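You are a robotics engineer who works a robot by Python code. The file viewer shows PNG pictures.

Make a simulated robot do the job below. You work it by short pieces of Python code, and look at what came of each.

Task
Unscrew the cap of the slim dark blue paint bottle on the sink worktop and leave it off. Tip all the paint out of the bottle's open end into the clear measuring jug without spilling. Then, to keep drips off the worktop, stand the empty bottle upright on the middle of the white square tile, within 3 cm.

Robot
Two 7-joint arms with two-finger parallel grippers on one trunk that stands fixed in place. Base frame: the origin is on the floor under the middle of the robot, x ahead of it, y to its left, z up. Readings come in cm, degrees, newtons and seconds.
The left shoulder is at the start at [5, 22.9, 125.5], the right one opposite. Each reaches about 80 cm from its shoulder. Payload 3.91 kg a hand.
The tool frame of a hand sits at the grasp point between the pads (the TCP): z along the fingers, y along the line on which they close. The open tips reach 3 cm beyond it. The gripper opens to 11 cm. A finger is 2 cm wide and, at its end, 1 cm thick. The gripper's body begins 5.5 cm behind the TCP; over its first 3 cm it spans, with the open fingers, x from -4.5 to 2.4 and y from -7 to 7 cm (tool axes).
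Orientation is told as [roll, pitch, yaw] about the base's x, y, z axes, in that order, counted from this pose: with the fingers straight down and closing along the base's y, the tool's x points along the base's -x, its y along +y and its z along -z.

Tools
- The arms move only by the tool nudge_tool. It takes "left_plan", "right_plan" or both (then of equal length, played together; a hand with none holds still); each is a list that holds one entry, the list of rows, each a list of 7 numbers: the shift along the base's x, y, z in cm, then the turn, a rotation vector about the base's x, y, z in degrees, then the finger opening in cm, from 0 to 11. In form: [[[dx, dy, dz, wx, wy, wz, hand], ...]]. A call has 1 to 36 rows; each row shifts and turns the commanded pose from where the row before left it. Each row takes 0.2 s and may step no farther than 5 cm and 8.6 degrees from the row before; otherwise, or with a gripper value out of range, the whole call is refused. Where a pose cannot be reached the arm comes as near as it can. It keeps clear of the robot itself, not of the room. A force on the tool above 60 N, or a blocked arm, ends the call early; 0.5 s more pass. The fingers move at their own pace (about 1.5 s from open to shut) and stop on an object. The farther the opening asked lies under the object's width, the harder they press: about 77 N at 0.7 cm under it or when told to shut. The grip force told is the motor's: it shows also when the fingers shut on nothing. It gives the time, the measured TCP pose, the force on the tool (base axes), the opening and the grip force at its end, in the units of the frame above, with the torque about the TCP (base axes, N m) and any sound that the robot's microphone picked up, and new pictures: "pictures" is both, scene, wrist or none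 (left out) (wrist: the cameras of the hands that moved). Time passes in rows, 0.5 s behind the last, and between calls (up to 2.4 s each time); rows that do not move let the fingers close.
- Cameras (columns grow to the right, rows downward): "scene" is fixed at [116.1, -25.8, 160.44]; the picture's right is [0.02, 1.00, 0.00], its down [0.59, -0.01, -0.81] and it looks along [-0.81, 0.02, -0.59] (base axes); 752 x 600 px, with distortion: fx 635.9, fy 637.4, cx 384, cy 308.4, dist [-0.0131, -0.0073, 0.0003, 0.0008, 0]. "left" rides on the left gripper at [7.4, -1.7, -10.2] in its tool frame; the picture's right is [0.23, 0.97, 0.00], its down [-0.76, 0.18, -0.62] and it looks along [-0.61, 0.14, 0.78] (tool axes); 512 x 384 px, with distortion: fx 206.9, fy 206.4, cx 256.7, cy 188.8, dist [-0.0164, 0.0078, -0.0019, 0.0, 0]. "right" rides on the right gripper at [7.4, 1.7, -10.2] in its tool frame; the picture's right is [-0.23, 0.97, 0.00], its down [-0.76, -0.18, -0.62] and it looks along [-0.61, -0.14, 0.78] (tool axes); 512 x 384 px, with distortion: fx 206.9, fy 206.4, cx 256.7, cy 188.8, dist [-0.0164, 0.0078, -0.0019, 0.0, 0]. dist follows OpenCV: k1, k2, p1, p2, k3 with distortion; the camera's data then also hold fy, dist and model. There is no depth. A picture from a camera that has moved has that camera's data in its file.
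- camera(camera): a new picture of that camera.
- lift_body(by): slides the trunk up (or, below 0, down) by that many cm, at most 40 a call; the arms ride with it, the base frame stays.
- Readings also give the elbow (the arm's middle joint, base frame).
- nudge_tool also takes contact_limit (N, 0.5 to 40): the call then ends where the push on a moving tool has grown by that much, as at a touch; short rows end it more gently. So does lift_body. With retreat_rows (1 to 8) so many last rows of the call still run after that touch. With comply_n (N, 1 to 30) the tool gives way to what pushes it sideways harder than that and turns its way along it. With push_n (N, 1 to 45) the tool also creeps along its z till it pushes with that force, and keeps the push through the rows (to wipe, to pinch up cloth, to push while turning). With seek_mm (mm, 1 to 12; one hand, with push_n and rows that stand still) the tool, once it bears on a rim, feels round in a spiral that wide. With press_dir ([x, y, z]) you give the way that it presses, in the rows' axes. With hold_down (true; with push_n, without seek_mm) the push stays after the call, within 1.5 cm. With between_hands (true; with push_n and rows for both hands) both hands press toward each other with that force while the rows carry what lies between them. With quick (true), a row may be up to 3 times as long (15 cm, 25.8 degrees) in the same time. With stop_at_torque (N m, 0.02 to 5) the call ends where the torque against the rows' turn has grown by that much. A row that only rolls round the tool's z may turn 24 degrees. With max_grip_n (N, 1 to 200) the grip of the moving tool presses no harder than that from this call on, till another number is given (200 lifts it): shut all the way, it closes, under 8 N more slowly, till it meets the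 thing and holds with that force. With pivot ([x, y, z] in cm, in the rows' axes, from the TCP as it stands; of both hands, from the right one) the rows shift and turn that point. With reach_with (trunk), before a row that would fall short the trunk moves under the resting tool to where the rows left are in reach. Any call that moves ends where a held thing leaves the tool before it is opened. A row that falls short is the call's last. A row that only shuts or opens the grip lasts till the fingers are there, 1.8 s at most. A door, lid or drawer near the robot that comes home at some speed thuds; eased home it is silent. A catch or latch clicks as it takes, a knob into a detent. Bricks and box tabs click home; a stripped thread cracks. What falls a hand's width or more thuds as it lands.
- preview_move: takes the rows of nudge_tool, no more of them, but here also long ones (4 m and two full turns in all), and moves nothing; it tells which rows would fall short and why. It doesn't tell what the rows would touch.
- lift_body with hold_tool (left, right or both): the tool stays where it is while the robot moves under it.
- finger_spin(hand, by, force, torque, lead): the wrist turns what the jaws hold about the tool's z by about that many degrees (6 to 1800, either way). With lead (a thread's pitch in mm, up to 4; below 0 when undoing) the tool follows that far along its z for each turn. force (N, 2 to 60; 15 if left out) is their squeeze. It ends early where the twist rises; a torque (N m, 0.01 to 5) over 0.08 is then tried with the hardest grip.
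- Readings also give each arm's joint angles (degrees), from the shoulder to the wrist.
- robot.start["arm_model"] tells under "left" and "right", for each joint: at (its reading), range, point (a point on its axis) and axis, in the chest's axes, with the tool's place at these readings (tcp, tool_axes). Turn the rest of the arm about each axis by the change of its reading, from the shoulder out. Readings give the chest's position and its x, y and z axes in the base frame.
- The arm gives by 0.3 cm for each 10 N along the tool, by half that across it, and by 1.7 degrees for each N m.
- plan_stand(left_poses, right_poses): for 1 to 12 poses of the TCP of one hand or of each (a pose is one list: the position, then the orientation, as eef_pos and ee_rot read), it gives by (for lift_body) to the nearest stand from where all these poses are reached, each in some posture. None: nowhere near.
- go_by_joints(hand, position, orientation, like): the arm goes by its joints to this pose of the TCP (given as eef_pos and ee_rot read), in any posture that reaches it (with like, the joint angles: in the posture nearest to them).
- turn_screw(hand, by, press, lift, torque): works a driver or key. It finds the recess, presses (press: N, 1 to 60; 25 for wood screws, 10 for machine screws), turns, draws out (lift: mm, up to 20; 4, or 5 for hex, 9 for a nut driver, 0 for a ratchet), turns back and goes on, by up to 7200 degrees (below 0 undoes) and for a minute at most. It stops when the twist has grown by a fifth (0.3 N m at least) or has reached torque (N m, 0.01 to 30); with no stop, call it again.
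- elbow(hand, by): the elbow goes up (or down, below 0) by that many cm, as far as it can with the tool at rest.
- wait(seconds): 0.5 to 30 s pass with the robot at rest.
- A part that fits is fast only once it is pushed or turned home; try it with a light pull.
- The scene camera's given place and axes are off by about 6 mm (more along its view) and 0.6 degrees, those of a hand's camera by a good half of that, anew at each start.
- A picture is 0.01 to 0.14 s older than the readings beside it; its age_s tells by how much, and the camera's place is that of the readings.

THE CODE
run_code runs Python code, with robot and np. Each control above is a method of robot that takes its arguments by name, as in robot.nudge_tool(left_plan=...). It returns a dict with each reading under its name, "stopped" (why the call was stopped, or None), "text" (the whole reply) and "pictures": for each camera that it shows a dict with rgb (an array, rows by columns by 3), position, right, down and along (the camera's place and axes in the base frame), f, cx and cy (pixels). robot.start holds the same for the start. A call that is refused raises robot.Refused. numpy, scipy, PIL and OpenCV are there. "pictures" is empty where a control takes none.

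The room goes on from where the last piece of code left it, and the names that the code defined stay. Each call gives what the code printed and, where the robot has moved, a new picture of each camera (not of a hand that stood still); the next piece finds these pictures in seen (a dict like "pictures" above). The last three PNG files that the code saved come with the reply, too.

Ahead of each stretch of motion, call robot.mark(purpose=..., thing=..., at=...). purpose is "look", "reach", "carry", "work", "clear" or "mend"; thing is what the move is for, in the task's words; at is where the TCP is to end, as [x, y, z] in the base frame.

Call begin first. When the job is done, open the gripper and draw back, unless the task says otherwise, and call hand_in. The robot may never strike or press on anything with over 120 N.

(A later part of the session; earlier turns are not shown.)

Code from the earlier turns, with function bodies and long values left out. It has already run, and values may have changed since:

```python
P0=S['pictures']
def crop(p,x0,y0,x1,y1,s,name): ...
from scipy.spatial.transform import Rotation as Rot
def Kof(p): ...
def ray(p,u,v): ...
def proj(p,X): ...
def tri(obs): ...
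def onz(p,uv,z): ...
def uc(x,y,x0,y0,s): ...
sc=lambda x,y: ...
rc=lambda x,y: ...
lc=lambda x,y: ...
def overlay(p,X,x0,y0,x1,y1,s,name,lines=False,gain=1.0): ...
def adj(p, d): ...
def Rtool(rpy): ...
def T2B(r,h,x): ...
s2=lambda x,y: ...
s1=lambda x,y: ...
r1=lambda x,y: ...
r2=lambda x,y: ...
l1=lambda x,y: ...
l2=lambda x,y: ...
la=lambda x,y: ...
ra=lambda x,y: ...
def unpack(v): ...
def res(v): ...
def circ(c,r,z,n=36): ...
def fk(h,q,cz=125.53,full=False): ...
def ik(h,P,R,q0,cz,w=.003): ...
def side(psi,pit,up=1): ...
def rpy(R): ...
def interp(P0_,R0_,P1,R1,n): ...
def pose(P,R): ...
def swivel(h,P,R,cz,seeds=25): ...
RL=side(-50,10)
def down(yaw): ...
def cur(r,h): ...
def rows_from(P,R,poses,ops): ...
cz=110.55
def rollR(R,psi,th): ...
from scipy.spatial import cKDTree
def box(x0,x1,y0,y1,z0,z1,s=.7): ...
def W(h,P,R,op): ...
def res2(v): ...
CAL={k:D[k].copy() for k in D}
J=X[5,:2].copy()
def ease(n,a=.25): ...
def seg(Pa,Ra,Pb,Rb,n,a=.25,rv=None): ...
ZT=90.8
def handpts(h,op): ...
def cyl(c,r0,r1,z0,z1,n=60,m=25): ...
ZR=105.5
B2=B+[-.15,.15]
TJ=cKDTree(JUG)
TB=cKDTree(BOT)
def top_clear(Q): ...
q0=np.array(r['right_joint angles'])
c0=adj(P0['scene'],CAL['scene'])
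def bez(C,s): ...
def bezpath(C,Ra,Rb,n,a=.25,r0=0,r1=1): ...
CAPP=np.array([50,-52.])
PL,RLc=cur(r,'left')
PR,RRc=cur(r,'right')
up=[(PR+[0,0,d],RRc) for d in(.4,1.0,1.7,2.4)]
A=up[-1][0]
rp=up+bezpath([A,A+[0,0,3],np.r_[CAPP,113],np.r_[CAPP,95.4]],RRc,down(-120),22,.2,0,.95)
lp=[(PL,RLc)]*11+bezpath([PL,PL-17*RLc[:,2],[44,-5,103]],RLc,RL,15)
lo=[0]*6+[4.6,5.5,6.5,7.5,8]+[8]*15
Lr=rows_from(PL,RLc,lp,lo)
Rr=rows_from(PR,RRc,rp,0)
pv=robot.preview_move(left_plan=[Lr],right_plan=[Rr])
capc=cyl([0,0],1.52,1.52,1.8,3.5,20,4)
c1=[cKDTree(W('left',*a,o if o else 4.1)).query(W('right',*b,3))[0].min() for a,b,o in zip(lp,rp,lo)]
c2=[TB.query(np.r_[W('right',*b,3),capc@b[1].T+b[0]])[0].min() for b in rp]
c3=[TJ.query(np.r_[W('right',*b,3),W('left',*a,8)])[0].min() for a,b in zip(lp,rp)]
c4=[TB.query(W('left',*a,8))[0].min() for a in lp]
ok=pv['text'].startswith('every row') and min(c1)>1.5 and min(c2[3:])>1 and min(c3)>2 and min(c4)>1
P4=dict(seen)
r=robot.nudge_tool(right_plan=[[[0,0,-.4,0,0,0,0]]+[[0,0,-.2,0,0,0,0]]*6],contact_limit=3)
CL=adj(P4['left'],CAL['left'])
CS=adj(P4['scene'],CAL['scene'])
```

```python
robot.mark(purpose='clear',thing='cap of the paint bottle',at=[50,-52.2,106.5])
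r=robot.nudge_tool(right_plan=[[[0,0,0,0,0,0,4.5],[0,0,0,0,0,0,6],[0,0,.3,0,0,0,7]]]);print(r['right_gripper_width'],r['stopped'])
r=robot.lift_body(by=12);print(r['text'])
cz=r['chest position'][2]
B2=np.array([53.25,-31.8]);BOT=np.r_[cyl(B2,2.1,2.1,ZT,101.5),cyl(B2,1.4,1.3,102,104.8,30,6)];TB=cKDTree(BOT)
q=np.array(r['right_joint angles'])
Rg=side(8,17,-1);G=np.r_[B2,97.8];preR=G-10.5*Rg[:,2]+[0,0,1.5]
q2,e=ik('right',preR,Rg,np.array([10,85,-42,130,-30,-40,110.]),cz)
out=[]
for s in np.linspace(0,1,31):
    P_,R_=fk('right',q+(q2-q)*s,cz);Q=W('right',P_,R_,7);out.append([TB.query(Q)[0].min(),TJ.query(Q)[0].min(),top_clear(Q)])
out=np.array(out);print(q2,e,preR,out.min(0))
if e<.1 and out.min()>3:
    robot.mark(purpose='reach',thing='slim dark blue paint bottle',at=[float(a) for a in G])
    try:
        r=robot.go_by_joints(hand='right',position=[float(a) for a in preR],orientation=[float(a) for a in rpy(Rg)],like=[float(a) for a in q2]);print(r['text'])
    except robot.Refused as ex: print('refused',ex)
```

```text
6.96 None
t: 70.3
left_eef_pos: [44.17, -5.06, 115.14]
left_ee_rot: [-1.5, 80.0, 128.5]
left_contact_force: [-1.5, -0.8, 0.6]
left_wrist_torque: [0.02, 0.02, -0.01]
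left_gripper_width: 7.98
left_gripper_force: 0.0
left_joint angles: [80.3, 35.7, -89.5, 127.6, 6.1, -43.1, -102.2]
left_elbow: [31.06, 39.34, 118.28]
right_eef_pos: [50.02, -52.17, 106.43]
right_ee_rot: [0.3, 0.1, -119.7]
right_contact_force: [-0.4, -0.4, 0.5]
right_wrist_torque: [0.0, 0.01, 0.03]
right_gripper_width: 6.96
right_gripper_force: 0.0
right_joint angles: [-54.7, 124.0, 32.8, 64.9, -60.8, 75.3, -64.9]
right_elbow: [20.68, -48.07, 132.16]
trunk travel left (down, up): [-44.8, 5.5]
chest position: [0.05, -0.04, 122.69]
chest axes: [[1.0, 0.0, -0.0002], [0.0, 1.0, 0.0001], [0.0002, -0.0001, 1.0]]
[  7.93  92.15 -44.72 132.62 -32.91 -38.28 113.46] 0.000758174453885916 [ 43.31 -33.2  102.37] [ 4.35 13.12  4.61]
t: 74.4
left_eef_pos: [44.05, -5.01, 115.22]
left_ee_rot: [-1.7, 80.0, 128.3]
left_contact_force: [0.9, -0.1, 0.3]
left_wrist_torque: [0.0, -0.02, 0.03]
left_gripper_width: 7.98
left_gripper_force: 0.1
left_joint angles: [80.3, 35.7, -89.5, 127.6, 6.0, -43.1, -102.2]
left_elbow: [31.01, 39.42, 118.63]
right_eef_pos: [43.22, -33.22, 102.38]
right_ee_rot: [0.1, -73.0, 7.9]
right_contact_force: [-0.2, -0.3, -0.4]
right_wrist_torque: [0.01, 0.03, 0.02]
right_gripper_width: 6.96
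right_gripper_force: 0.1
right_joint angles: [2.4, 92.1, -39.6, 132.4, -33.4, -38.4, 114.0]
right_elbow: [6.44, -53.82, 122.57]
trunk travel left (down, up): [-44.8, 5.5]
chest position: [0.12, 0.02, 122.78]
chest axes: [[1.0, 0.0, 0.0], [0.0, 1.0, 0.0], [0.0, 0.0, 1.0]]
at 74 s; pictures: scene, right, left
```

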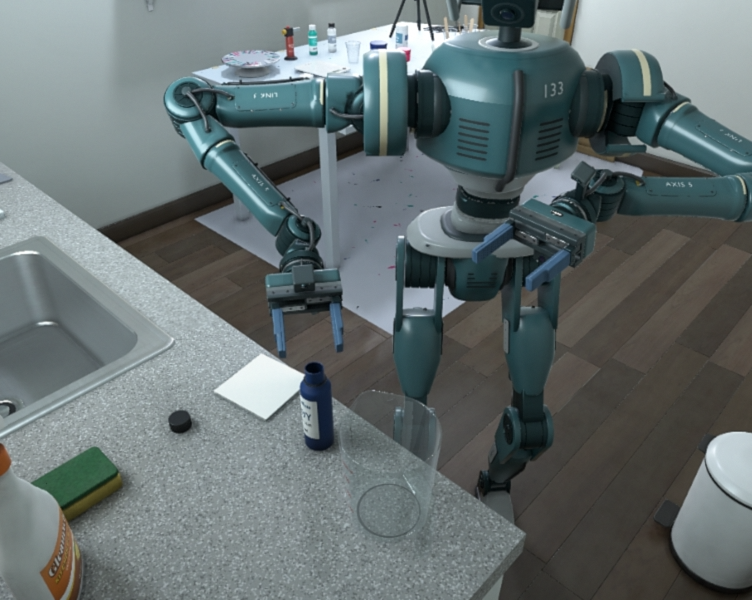

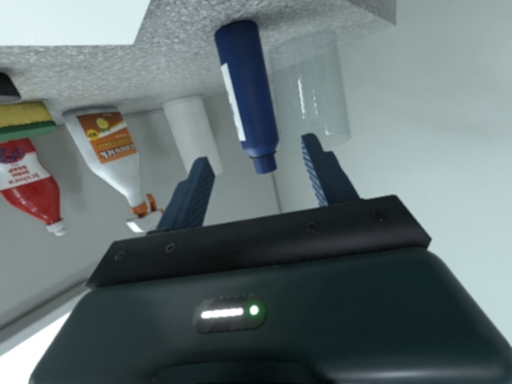

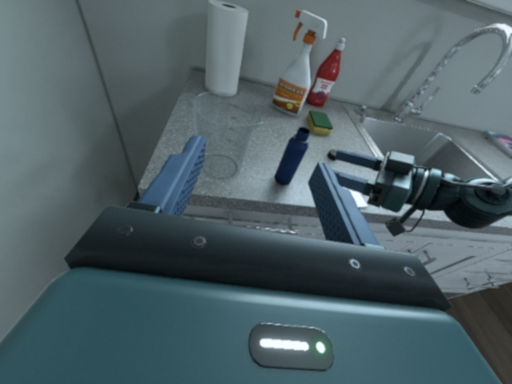

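```python
P5=dict(seen);r_5=r
CL=adj(P5['left'],CAL['left']);CS=adj(P5['scene'],CAL['scene']);CR=adj(P5['right'],CAL['right'])
overlay(CR,np.r_[circ(B2,1.2,104.7,16),circ(B2,2.07,ZT+.3),circ(B2,2.07,101.4),circ(J,5.9,105.5)],190,0,380,190,5.5,'a.png',gain=1.5)
HM=104.7-97.8
BOTl=(BOT-G)@Rg     # bottle in the tool frame
from scipy.interpolate import PchipInterpolator
TH=[0,20,45,60,90,120,150,165]
fu=PchipInterpolator(TH,[-11,-8.3,-4.0,-2.8,-1.8,-1.0,-.3,0]);fz=PchipInterpolator(TH,[8.5,8.3,7.2,6.1,4.3,3.3,2.8,2.8])
def pourpose(th,psi,fw=.3):
    a=np.array([np.cos(np.radians(psi)),np.sin(np.radians(psi)),0]);l=np.array([-a[1],a[0],0])
    Q=Rot.from_rotvec(-a*np.radians(th)).as_matrix()
    M=np.r_[J,ZR]+l*fu(th)+a*fw+[0,0,fz(th)]
    return M-Q@[0,0,HM],Q@side(psi,17,-1)
for psi in(-10,0,8):
    q=np.array(r['right_joint angles']);q,e=ik('right',G,Rg,q,cz);print('psi',psi,q)
    for th in (0,15,30,45,60,75,90,105,120,135,150,165):
        P_,R_=pourpose(th,psi);q,e=ik('right',P_,R_,q,cz)
        print(th,P_,'hand %.1f bottle %.1f'%(TJ.query(W('right',P_,R_,4.1))[0].min(),TJ.query(BOTl@R_.T+P_)[0].min()),q.round(0),round(e,2))
```

```text
psi -10 [ 25.57  68.29 -51.86 111.44 -18.25 -29.97  88.84]
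0 [ 63.58 -33.27 107.1 ] hand 1.0 bottle 2.9 [ 49.  53. -54.  99.   4. -52.  69.] 0.0
15 [ 63.61 -33.1  107.21] hand 0.7 bottle 3.0 [ 53.  52. -58.  99.   1. -58.  59.] 0.0
30 [ 63.76 -32.24 107.51] hand 0.1 bottle 2.3 [ 56.  50. -63.  99.  -3. -64.  48.] 0.0
45 [ 63.95 -31.19 107.82] hand 0.1 bottle 1.6 [ 59.  47. -68.  98.  -7. -69.  38.] 0.0
60 [ 63.97 -31.08 108.15] hand 0.1 bottle 1.6 [ 62.  46. -73.  97. -11. -72.  28.] 0.0
75 [ 63.95 -31.2  108.82] hand 0.1 bottle 1.9 [ 64.  46. -77.  96. -15. -75.  18.] 0.0
90 [ 63.98 -31.01 109.8 ] hand 0.0 bottle 2.2 [ 67.  46. -82.  96. -18. -77.   7.] 0.0
105 [ 64.09 -30.37 111.01] hand 0.7 bottle 2.7 [ 70.  45. -86.  95. -22. -78.  -4.] 0.0
120 [ 64.28 -29.31 112.25] hand 1.2 bottle 3.3 [ 73.  45. -90.  95. -24. -79. -16.] 0.0
135 [ 64.53 -27.87 113.35] hand 1.7 bottle 4.1 [ 76.  44. -95.  94. -27. -78. -27.] 0.0
150 [ 64.84 -26.13 114.28] hand 1.9 bottle 4.9 [ 79.  42. -99.  94. -29. -78. -39.] 0.0
165 [ 65.18 -24.2  114.96] hand 2.3 bottle 5.1 [  83.   41. -103.   94.  -30.  -76.  -51.] 0.0
psi 0 [ 25.57  68.29 -51.86 111.44 -18.25 -29.97  88.84]
0 [ 65.49 -33.39 107.1 ] hand 1.4 bottle 2.9 [ 55.  56. -60.  93.  12. -36.  64.] 0.0
15 [ 65.49 -33.21 107.21] hand 1.0 bottle 3.0 [ 57.  55. -64.  94.   7. -42.  55.] 0.0
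30 [ 65.49 -32.34 107.51] hand 0.2 bottle 2.3 [ 60.  53. -68.  95.   1. -49.  47.] 0.0
45 [ 65.49 -31.27 107.82] hand 0.1 bottle 1.6 [ 62.  51. -72.  96.  -4. -54.  38.] 0.0
60 [ 65.49 -31.16 108.15] hand 0.1 bottle 1.6 [ 64.  50. -76.  95. -10. -58.  29.] 0.0
75 [ 65.49 -31.28 108.82] hand 0.1 bottle 1.9 [ 66.  50. -80.  95. -15. -61.  20.] 0.0
90 [ 65.49 -31.09 109.8 ] hand 0.3 bottle 2.2 [ 69.  50. -84.  95. -19. -63.  10.] 0.0
105 [ 65.49 -30.44 111.01] hand 0.9 bottle 2.7 [ 71.  49. -88.  94. -24. -64.  -0.] 0.0
120 [ 65.49 -29.36 112.25] hand 1.5 bottle 3.3 [ 74.  48. -92.  94. -28. -65. -11.] 0.0
135 [ 65.49 -27.9  113.35] hand 1.6 bottle 4.1 [ 77.  48. -96.  94. -31. -66. -22.] 0.0
150 [ 65.49 -26.14 114.28] hand 1.7 bottle 4.9 [  80.   47. -100.   95.  -34.  -66.  -33.] 0.0
165 [ 65.49 -24.17 114.96] hand 2.1 bottle 5.1 [  83.   45. -104.   95.  -36.  -65.  -44.] 0.0
psi 8 [ 25.57  68.29 -51.86 111.44 -18.25 -29.97  88.84]
0 [ 67.02 -33.24 107.1 ] hand 1.6 bottle 2.9 [ 64.  58. -72.  87.  21. -23.  59.] 0.01
15 [ 67.   -33.06 107.21] hand 1.2 bottle 3.0 [ 65.  57. -73.  89.  13. -29.  54.] 0.0
30 [ 66.88 -32.2  107.51] hand 0.4 bottle 2.3 [ 67.  55. -76.  91.   5. -36.  47.] 0.0
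45 [ 66.73 -31.14 107.82] hand 0.2 bottle 1.6 [ 68.  54. -79.  93.  -3. -42.  40.] 0.0
60 [ 66.71 -31.04 108.15] hand 0.1 bottle 1.6 [ 69.  53. -83.  93.  -9. -46.  33.] 0.0
75 [ 66.73 -31.15 108.82] hand 0.2 bottle 1.9 [ 71.  52. -86.  93. -15. -49.  24.] 0.0
90 [ 66.7  -30.96 109.8 ] hand 0.5 bottle 2.2 [ 73.  52. -89.  92. -21. -52.  16.] 0.0
105 [ 66.61 -30.32 111.01] hand 0.9 bottle 2.7 [ 75.  51. -93.  93. -26. -54.   6.] 0.0
120 [ 66.46 -29.25 112.25] hand 1.5 bottle 3.3 [ 77.  51. -96.  93. -31. -56.  -3.] 0.0
135 [ 66.26 -27.81 113.35] hand 1.5 bottle 4.1 [  80.   50. -100.   93.  -35.  -57.  -14.] 0.0
150 [ 66.01 -26.06 114.28] hand 1.6 bottle 4.9 [  82.   49. -104.   93.  -39.  -57.  -24.] 0.0
165 [ 65.74 -24.12 114.96] hand 2.0 bottle 5.1 [  85.   48. -107.   94.  -42.  -57.  -35.] 0.0
at 74 s; pictures: a.png
```

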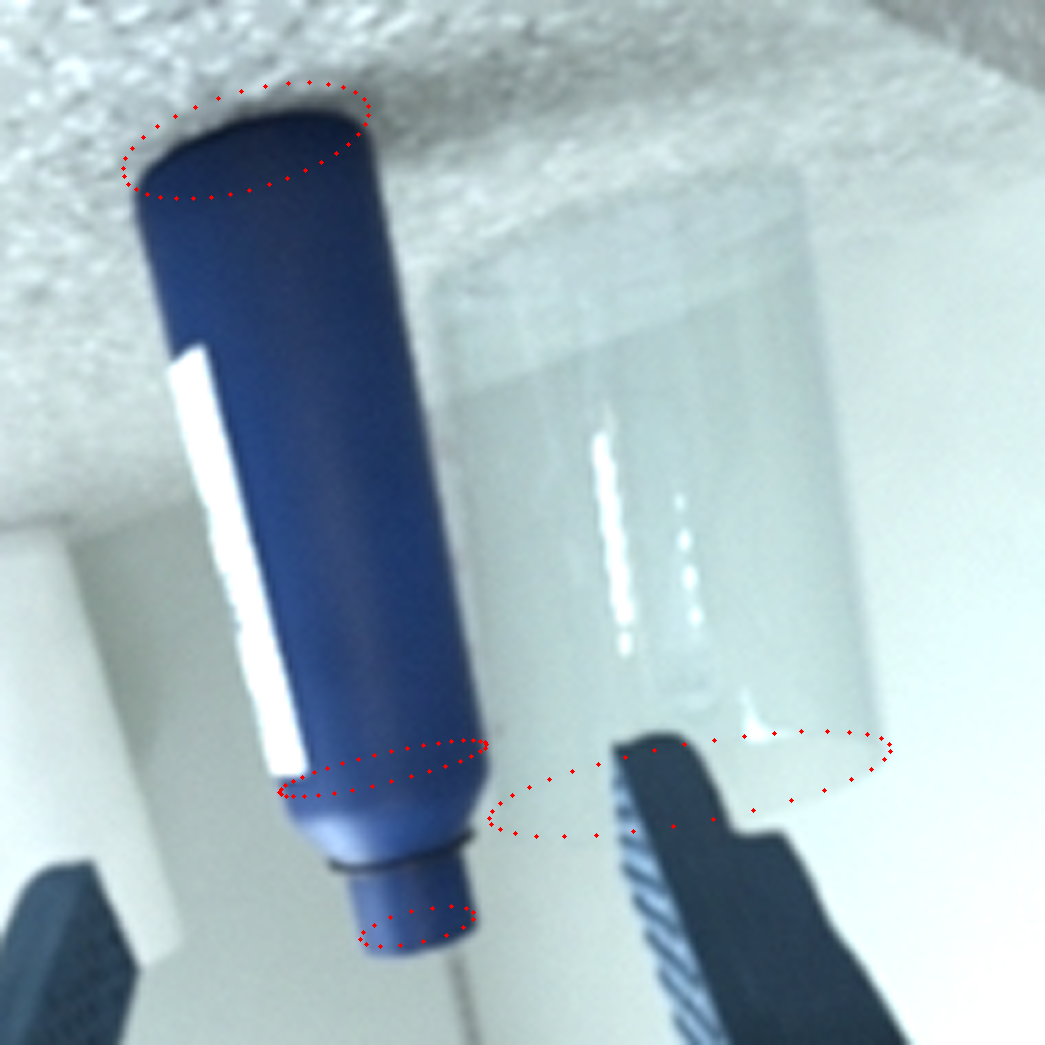

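```python
def pourpose(th,psi,beta,fw=.5,dz=0):
    a=np.array([np.cos(np.radians(psi)),np.sin(np.radians(psi)),0]);l=np.array([-a[1],a[0],0])
    Q=Rot.from_rotvec(-a*np.radians(th)).as_matrix()
    M=np.r_[J,ZR]+l*fu(th)+a*fw+[0,0,fz(th)+dz]
    return M-Q@[0,0,HM],Q@side(psi+beta,17,-1)
ths=(0,15,30,45,60,75,90,105,120,135,150,165)
for psi,beta in((0,15),(0,25),(-10,20),(-10,30),(10,15),(-15,25)):
    q=np.array(r['right_joint angles']);q,e=ik('right',G,Rg,q,cz);o=[];qs=[]
    for th in ths:
        P_,R_=pourpose(th,psi,beta);q,e=ik('right',P_,R_,q,cz)
        o.append(TJ.query(W('right',P_,R_,4.1))[0].min());qs.append(q)
    print(psi,beta,np.round(o,1),qs[0].round(0),qs[6].round(0),qs[-1].round(0))
```

```text
0 15 [1.7 1.7 1.  0.3 0.1 0.3 0.9 1.3 1.9 2.5 2.8 2.7] [ 78.  62. -91.  88.  20. -12.  68.] [ 100.   47. -119.   96.   10.  -61.   13.] [ 109.   25. -141.   93.   -2.  -85.  -30.]
0 25 [1.3 1.3 0.7 0.1 0.4 1.1 1.4 1.9 2.3 2.9 3.4 3.2] [  84.   62. -100.   81.  -20.    5.  109.] [ 120.   34. -146.   94.   30.  -50.   20.] [ 111.   17. -146.   89.   14.  -88.  -30.]
-10 20 [1.5 1.6 0.9 0.2 0.3 0.3 0.6 1.1 1.7 2.4 3.2 3.1] [ 61.  63. -69.  95.  20. -23.  60.] [ 85.  46. -96.  96.  14. -76.  -2.] [  97.   26. -122.   87.   -1.  -95.  -48.]
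-10 30 [1.2 1.2 0.5 0.1 0.6 1.3 1.4 1.8 2.3 2.9 3.8 3.5] [  86.   65. -102.   90.    6.   -5.   84.] [ 122.   30. -146.   93.   45.  -57.   17.] [ 110.    9. -146.   80.   31.  -95.  -34.]
10 15 [1.7 1.7 1.  0.3 0.3 0.6 1.1 1.6 2.2 2.8 2.7 2.6] [ 83.  58. -98.  76. -23.   7. 111.] [ 116.   38. -146.   93.    4.  -45.   35.] [ 111.   28. -146.   95.  -11.  -77.  -23.]
-15 25 [1.3 1.4 0.7 0.2 0.4 0.8 0.8 1.2 1.8 2.5 3.5 3.3] [ 59.  64. -68.  97.  19. -24.  61.] [ 87.  44. -95.  95.  20. -82.  -4.] [  97.   20. -122.   80.    7. -102.  -50.]
at 74 s; pictures: none, as the robot has not moved
```

```python
def mk(off,gz,psi,beta,fw,pit=17):
    Rr_=side(0,pit,-1);T=np.array([-off,0,gz]);mloc=(np.array([0,0,104.7])-T)@Rr_
    bl=(BOT-np.r_[B2,0]-T)@Rr_
    a=np.array([np.cos(np.radians(psi)),np.sin(np.radians(psi)),0]);l=np.array([-a[1],a[0],0])
    def f(th,u,h):
        R_=Rot.from_rotvec(-a*np.radians(th)).as_matrix()@side(psi+beta,pit,-1)
        M=np.r_[J,ZR]+l*u+a*fw+[0,0,h]
        return M-R_@mloc,R_
    return f,bl
HP=handpts('right',4.1)
for off,gz,psi,beta,fw in[(0,97.8,0,0,0),(1.5,97.5,0,0,0),(1.5,97.5,0,0,-1),(1.5,97.5,0,10,-.5),(1.5,97.5,15,0,-.5),(1.5,97.5,-10,10,-.5),(1.5,97.5,30,0,-.5),(1.5,96.8,0,10,-.5)]:
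    f,bl=mk(off,gz,psi,beta,fw);Q=np.r_[HP,bl];hs=[]
    for th in(30,45,60,75,90,105,120,135,150):
        h=14
        while h>0:
            P_,R_=f(th,float(fu(th)),h-.25)
            if TJ.query(Q@R_.T+P_,distance_upper_bound=3)[0].min()<1.6:break
            h-=.25
        hs.append(h)
    hd=np.array([np.cos(np.radians(8)),np.sin(np.radians(8))])
    print(off,gz,psi,beta,fw,hs,round(top_clear(W('right',np.r_[B2-off*hd,gz],Rg,7)),1))
```

```text
0 97.8 0 0 0 [10.75, 10.75, 9.75, 8.75, 7.75, 6.25, 3.5, 3.0, 2.75] 0.4
1.5 97.5 0 0 0 [9.5, 10.0, 9.25, 8.5, 7.0, 3.25, 3.0, 2.5, 2.0] 1.2
1.5 97.5 0 0 -1 [8.75, 9.5, 9.0, 8.25, 3.75, 3.25, 2.75, 2.25, 1.75] 1.2
1.5 97.5 0 10 -0.5 [9.0, 9.0, 7.5, 6.75, 3.75, 2.75, 2.0, 1.5, 1.25] 1.2
1.5 97.5 15 0 -0.5 [9.0, 9.0, 8.75, 7.75, 3.75, 3.25, 2.75, 2.25, 1.75] 1.2
1.5 97.5 -10 10 -0.5 [9.0, 9.0, 7.5, 6.75, 4.25, 2.75, 2.0, 1.5, 1.25] 1.2
1.5 97.5 30 0 -0.5 [9.0, 9.0, 8.5, 5.5, 3.75, 2.75, 2.5, 2.0, 1.5] 1.2
1.5 96.8 0 10 -0.5 [8.75, 9.0, 7.5, 5.0, 3.75, 2.75, 1.5, 1.0, 0.75] 1.1
at 74 s; pictures: none, as the robot has not moved
```

```python
B2=np.array([53.27,-31.74]);OFF=1.5;GZ=97.5
hd=np.array([np.cos(np.radians(8)),np.sin(np.radians(8))]);G=np.r_[B2-OFF*hd,GZ]
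PR,RRc=cur(r,'right')
rp=bezpath([PR,G-4*Rg[:,2]+[0,0,.5],G],RRc,Rg,10)+[(G,Rg)]*2
Rr=rows_from(PR,RRc,rp,[7]*7+[6.5,6,5.5,5.5,0])
print(np.round([top_clear(W('right',*b,7)) for b in rp],1),np.round([TJ.query(W('right',*b,7))[0].min() for b in rp],1))
pv=robot.preview_move(right_plan=[Rr]);print(pv['text'])
if pv['text'].startswith('every row'):
    robot.mark(purpose='reach',thing='slim dark blue paint bottle',at=[float(a) for a in G])
    r=robot.nudge_tool(right_plan=[Rr],max_grip_n=30);print(r['text'])
```

```text
[7.7 7.  6.1 5.3 4.4 3.6 2.8 2.  1.5 1.2 1.2 1.2] [12.9 12.3 11.4 10.7 10.   9.4  8.7  7.7  6.9  6.5  6.5  6.5]
every row is in reach
t: 77.9
left_eef_pos: [44.05, -5.01, 115.22]
left_ee_rot: [-1.7, 80.0, 128.3]
left_contact_force: [0.2, 0.1, 0.6]
left_mean force: [0.0, 0.15, 0.07]
left_wrist_torque: [0.01, 0.0, 0.03]
left_gripper_width: 7.98
left_gripper_force: 0.1
left_joint angles: [81.0, 35.7, -89.3, 127.7, 6.9, -43.2, -102.3]
left_elbow: [31.16, 39.67, 118.33]
right_eef_pos: [51.73, -32.01, 97.47]
right_ee_rot: [-0.6, -72.9, 8.7]
right_contact_force: [-0.1, -1.4, 2.1]
right_mean force: [-0.01, -0.06, 0.09]
right_wrist_torque: [0.0, 0.01, -0.02]
right_gripper_width: 4.05
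right_gripper_force: 27.8
right_joint angles: [19.4, 69.3, -46.6, 113.9, -19.4, -30.1, 88.6]
right_elbow: [10.39, -51.82, 111.34]
right joints allow a turn about the tool's z of: [210.0, -290.0]
trunk travel left (down, up): [-44.8, 5.5]
chest position: [0.08, 0.08, 122.44]
chest axes: [[1.0, 0.0, 0.0], [0.0, 1.0, 0.0], [0.0, 0.0, 1.0]]
at 78 s; pictures: scene, right
```

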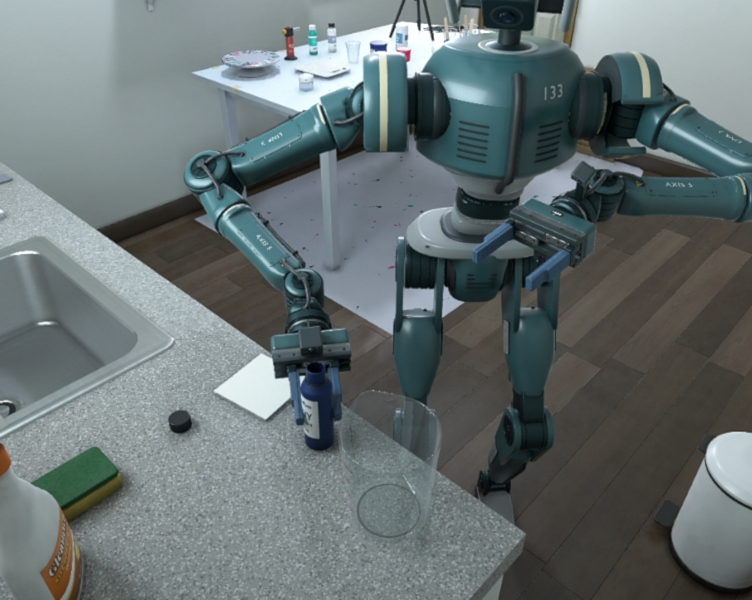

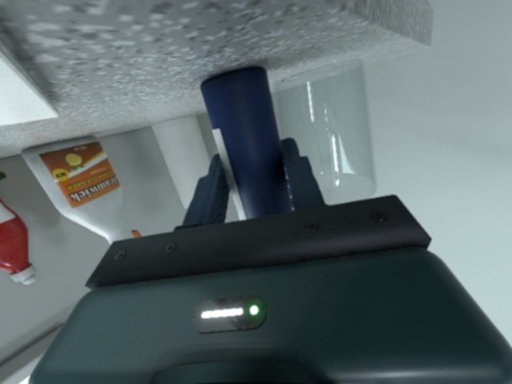

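```python
r_6=r
PG,RG=cur(r,'right')
B3=np.array([53.24,-31.79])
mloc=(np.r_[B3,104.75]-PG)@RG;BL=(BOT-np.r_[53.25,-31.8,0]+np.r_[B3,0]-PG)@RG
Rup=Rot.from_rotvec([0,0,np.radians(2)]).as_matrix()@RG
TH=[0,20,45,60,75,90,105,120,150,170]
fu=PchipInterpolator(TH,[-11,-8.3,-3.8,-2.7,-2.1,-1.7,-1.3,-1,-.3,0]);fz=PchipInterpolator(TH,[9.6,9.6,9.4,8.3,7.1,5.4,4.0,3.3,2.7,2.6])
def pp(th):
    R_=Rot.from_rotvec([-np.radians(th),0,0]).as_matrix()@Rup
    return np.r_[J,ZR]+[-.3,float(fu(th)),float(fz(th))]-R_@mloc,R_
HB=np.r_[HP,BL]
clr=lambda b:TJ.query(HB@b[1].T+b[0])[0].min()
print(np.round([clr(pp(t)) for t in range(0,171,5)],1))
P45,R45=pp(45)
rp=bezpath([PG,PG+[0,-.3,9],P45+[-5,-3,.5],P45],RG,R45,22,.3,.45,1)+[(P45,R45)]*3
print(np.round([clr(b) for b in rp],1))
for b in rp[::3]:print(b[0],b[0]+b[1]@mloc,round(np.degrees(np.arccos((b[1]@RG.T)[2,2]))),round(top_clear(HP@b[1].T+b[0]),1))
Rr=rows_from(PG,RG,rp,0)
pv=robot.preview_move(right_plan=[Rr+rows_from(P45,R45,[pp(t) for t in(60,75,90,105,120,135,150,165)],0)]);print(pv['text'])
if pv['text'].startswith('every row') and min(clr(b) for b in rp)>1.4:
    robot.mark(purpose='carry',thing='slim dark blue paint bottle to the measuring jug',at=[float(a) for a in P45])
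    r=robot.nudge_tool(right_plan=[Rr]);print(r['text'])
```

```text
[1.9 2.  2.2 2.2 2.3 2.1 1.9 1.8 1.7 1.9 2.1 2.2 2.2 2.1 1.9 1.9 1.9 2.  2.1 2.3 2.5 2.6 2.8 2.9 3.1 3.1 3.1 3.1 3.1 3.1 3.2 3.2 3.2 3.3 3.4]
[6.8 6.6 6.4 6.3 6.2 5.7 5.1 4.7 4.4 4.2 4.  3.8 3.6 3.5 3.2 3.  2.7 2.5 2.3 2.1 2.  1.9 1.9 1.9 1.9]
[ 51.73 -32.02  97.73] [ 53.24 -31.8  105.01] 0 1.2
[ 51.85 -32.11  99.52] [ 53.36 -31.89 106.8 ] 0 2.2
[ 52.58 -32.4  102.61] [ 54.09 -32.18 109.89] 0 5.0
[ 54.17 -32.79 105.59] [ 55.68 -32.57 112.87] 0 8.0
[ 56.56 -33.07 107.98] [ 58.09 -31.13 115.  ] 14 10.2
[ 59.58 -32.89 109.51] [ 61.11 -29.28 115.83] 28 12.0
[ 62.25 -32.12 109.98] [ 63.76 -27.27 115.42] 40 13.1
[ 63.39 -31.53 109.94] [ 64.89 -26.19 114.9 ] 45 13.4
[ 63.39 -31.53 109.94] [ 64.89 -26.19 114.9 ] 45 13.4
every row is in reach
t: 83.0
left_eef_pos: [44.06, -5.01, 115.21]
left_ee_rot: [-1.7, 80.0, 128.3]
left_contact_force: [0.7, -0.1, -0.4]
left_mean force: [0.18, -0.12, 0.22]
left_wrist_torque: [0.04, -0.03, -0.01]
left_gripper_width: 7.98
left_gripper_force: 0.0
left_joint angles: [80.2, 35.7, -89.5, 127.6, 6.0, -43.1, -102.2]
left_elbow: [30.93, 39.35, 118.78]
right_eef_pos: [63.55, -31.35, 109.98]
right_ee_rot: [-65.1, -40.0, 68.2]
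right_contact_force: [0.4, -0.2, -1.7]
right_mean force: [0.04, 0.04, -1.52]
right_wrist_torque: [0.03, 0.0, 0.02]
right_gripper_width: 4.05
right_gripper_force: 27.6
right_joint angles: [60.7, 56.7, -63.8, 101.4, 13.6, -50.4, 20.5]
right_elbow: [21.54, -47.93, 114.66]
right joints allow a turn about the tool's z of: [250.0, -240.0]
trunk travel left (down, up): [-44.8, 5.5]
chest position: [-0.02, -0.16, 122.78]
chest axes: [[1.0, 0.0, -0.0002], [0.0, 1.0, 0.0001], [0.0002, -0.0001, 1.0]]
at 83 s; pictures: scene, right
```

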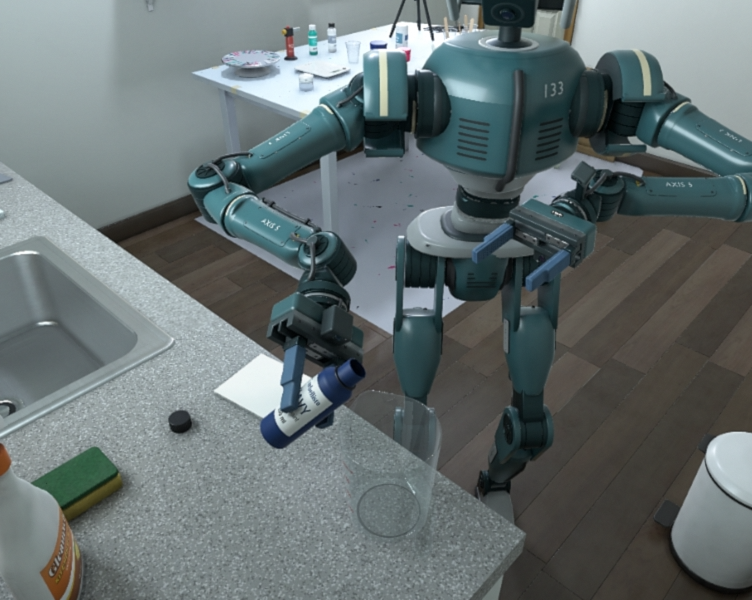

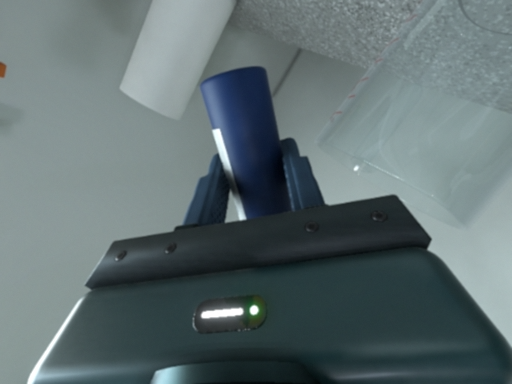

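```python
def look(r,tag=''):
    ps=robot.camera(camera='scene')['pictures']['scene'];pl=robot.camera(camera='left')['pictures']['left']
    P_,R_=cur(r,'right');M=P_+R_@mloc;print('mouth',M,'tilt',np.degrees(np.arccos((R_@RG.T)[2,2])))
    Xm=np.array([M,[M[0],M[1],ZR]]) if tag else []
    overlay(adj(ps,CAL['scene']),Xm,250,290,480,560,4,'a.png',gain=1.3)
    overlay(adj(pl,CAL['left']),Xm,150,10,370,200,5,'b.png',gain=1.3)
look(r,'m')
```

```text
mouth [ 65.02 -26.04 114.97] tilt 44.655655998364395
at 83 s; pictures: a.png, b.png
```

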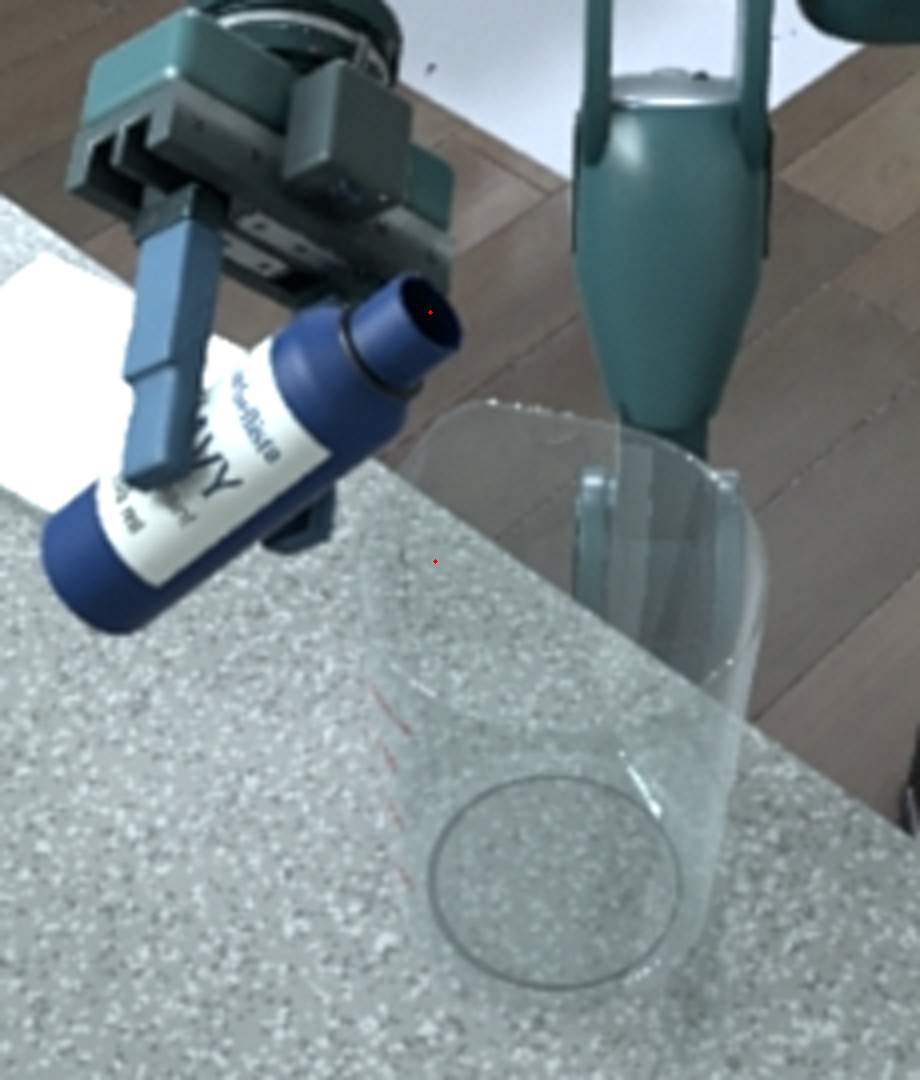

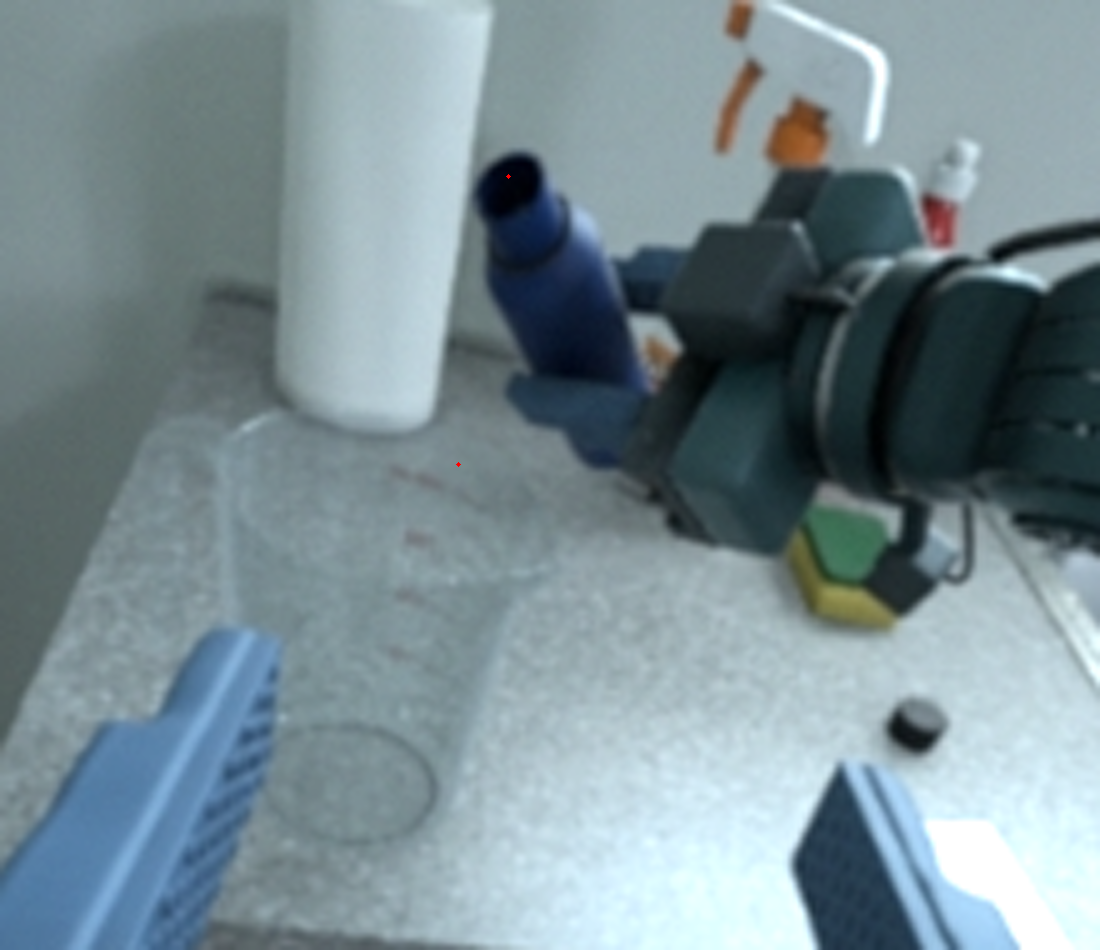

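```python
ths=[47,50,53,56,59,62,64.5,67]+list(np.linspace(69,105,25))+[105]*3
Rr=rows_from(P45,R45,[pp(t) for t in ths],0)
robot.mark(purpose='work',thing='paint from the bottle into the measuring jug',at=[float(a) for a in pp(105)[0]])
r=robot.nudge_tool(right_plan=[Rr],pictures='scene');print(r['text'])
overlay(r['pictures']['scene'],[],250,290,480,560,4,'c.png',gain=1.3)
look(r)
```

```text
t: 90.3
left_eef_pos: [44.06, -5.01, 115.22]
left_ee_rot: [-1.7, 80.0, 128.3]
left_contact_force: [0.3, -0.5, -1.1]
left_mean force: [-0.28, -0.29, 0.18]
left_wrist_torque: [-0.01, 0.02, 0.03]
left_gripper_width: 7.98
left_gripper_force: 0.1
left_joint angles: [80.4, 35.7, -89.5, 127.6, 6.3, -43.1, -102.2]
left_elbow: [30.93, 39.35, 118.78]
right_eef_pos: [63.55, -30.56, 111.68]
right_ee_rot: [-84.7, 17.1, 72.9]
right_contact_force: [-0.7, -0.5, -0.4]
right_mean force: [-0.37, 0.15, -0.42]
right_wrist_torque: [-0.02, 0.01, -0.03]
right_gripper_width: 3.97
right_gripper_force: 25.3
right_joint angles: [70.8, 51.4, -81.7, 101.4, -9.2, -68.3, -14.6]
right_elbow: [25.0, -46.15, 115.89]
right joints allow a turn about the tool's z of: [290.0, -190.0]
trunk travel left (down, up): [-44.8, 5.5]
chest position: [0.05, 0.1, 122.73]
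chest axes: [[1.0, 0.0, -0.0001], [0.0, 1.0, 0.0], [0.0001, 0.0, 1.0]]
mouth [ 64.99 -23.57 109.58] tilt 104.6049345704676
at 92 s; pictures: scene, right, c.png, a.png, b.png
```

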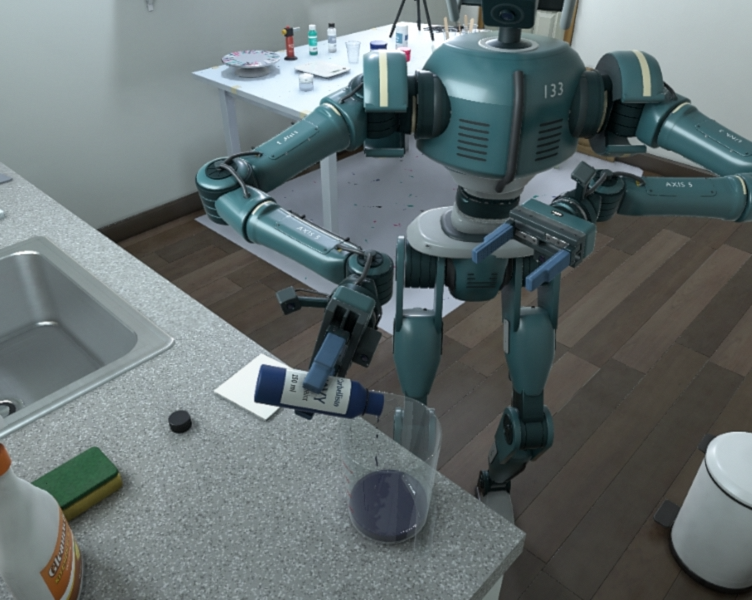

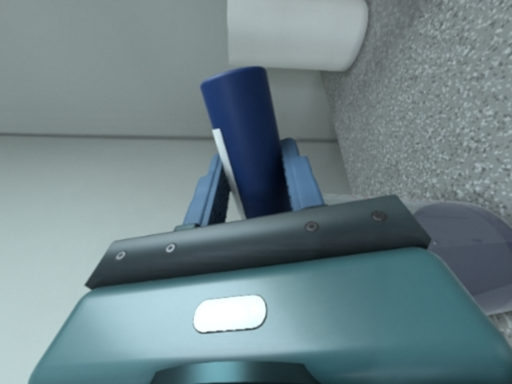

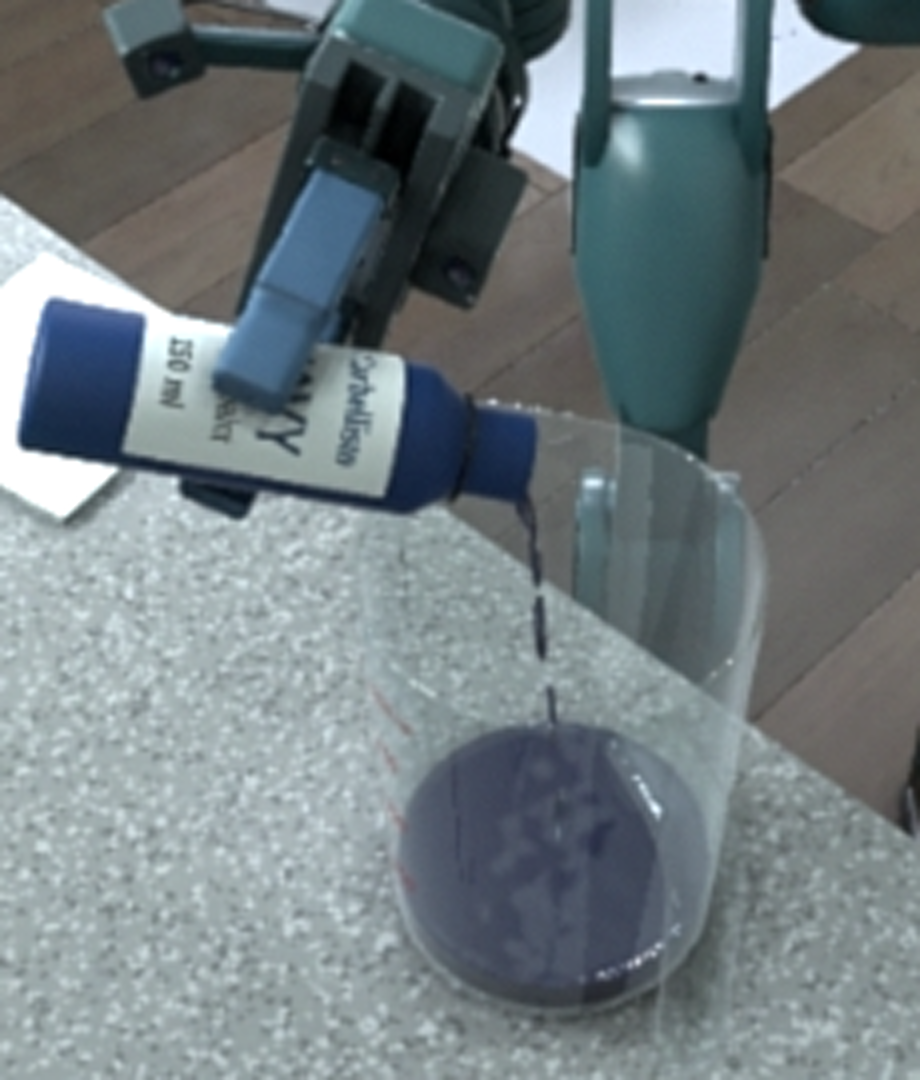

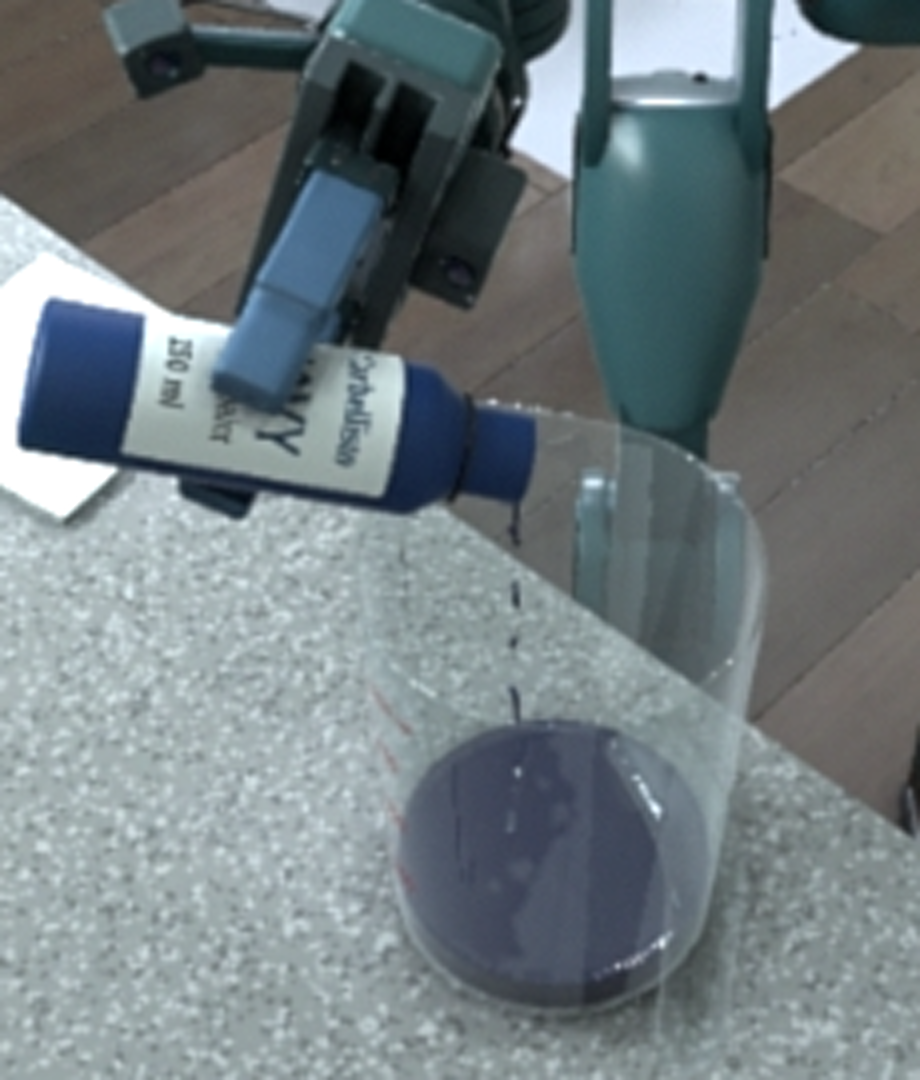

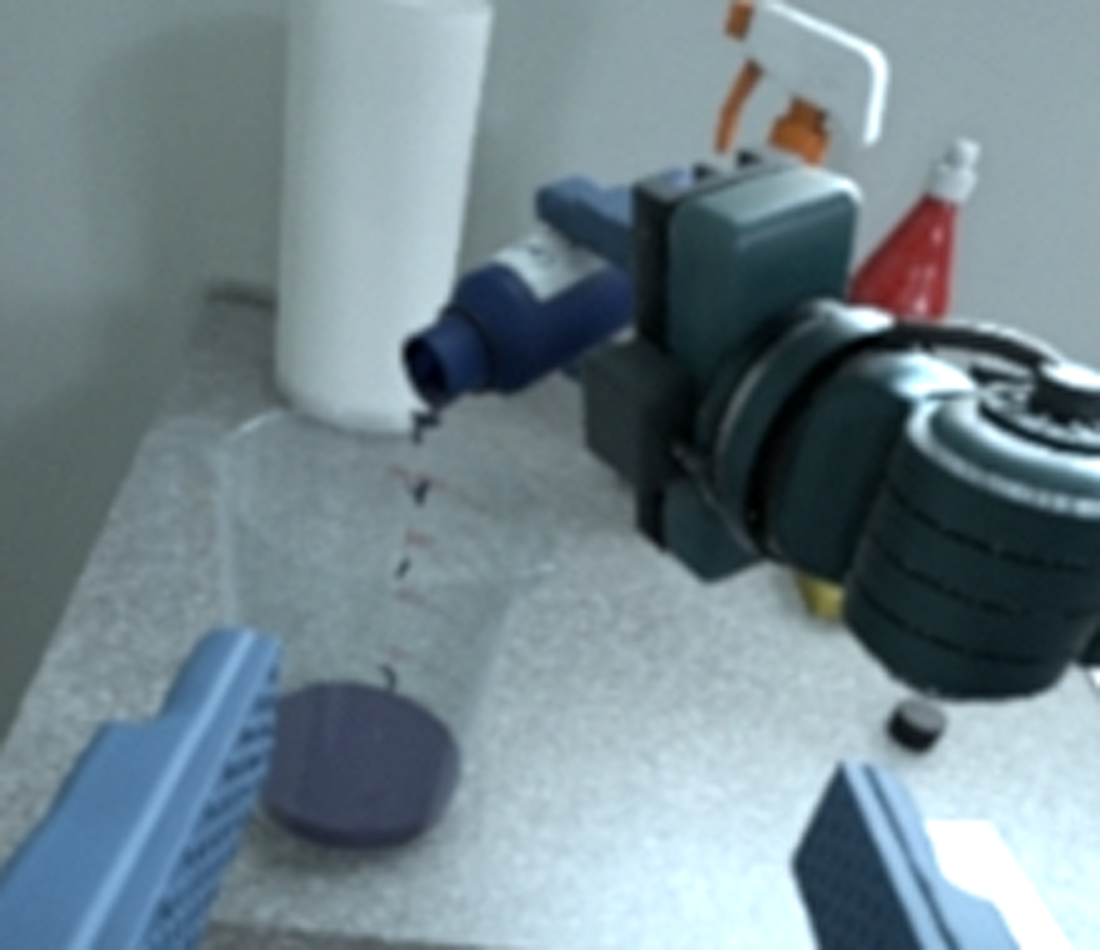

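```python
ths=list(105+50*ease(16))
Rr=rows_from(*pp(105),[pp(t) for t in ths],0)
robot.mark(purpose='work',thing='paint from the bottle into the measuring jug',at=[float(a) for a in pp(155)[0]])
r=robot.nudge_tool(right_plan=[Rr],pictures='scene');print(r['stopped'],r['right_eef_pos'],r['right_joint angles'])
overlay(r['pictures']['scene'],[],250,290,480,560,4,'c.png',gain=1.3)
r=robot.wait(seconds=4);print(r['text'])
look(r)
```

```text
None [63.42, -25.41, 114.95] [78.4, 45.1, -95.8, 99.9, -25.7, -75.9, -49.1]
t: 100.3
left_eef_pos: [44.05, -5.01, 115.22]
left_ee_rot: [-1.7, 80.0, 128.3]
left_contact_force: [-0.1, 0.1, -0.5]
left_mean force: [0.04, 0.03, -0.06]
left_wrist_torque: [-0.02, -0.01, 0.01]
left_gripper_width: 7.98
left_gripper_force: 0.1
left_joint angles: [80.3, 35.7, -89.5, 127.6, 6.1, -43.1, -102.2]
left_elbow: [30.93, 39.35, 118.78]
right_eef_pos: [63.43, -25.42, 114.95]
right_ee_rot: [-114.8, 62.7, 51.3]
right_contact_force: [0.1, -0.1, 0.5]
right_mean force: [0.05, 0.04, -0.29]
right_wrist_torque: [0.0, -0.03, 0.0]
right_gripper_width: 3.99
right_gripper_force: 24.6
right_joint angles: [78.4, 45.1, -95.8, 99.9, -25.7, -75.9, -49.1]
right_elbow: [27.91, -43.18, 117.95]
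trunk travel left (down, up): [-44.8, 5.5]
chest position: [0.04, 0.1, 122.78]
chest axes: [[1.0, 0.0, 0.0], [0.0, 1.0, 0.0], [0.0, 0.0, 1.0]]
mouth [ 64.92 -22.56 108.24] tilt 154.77174390746248
at 101 s; pictures: scene, right, c.png, a.png, b.png
```

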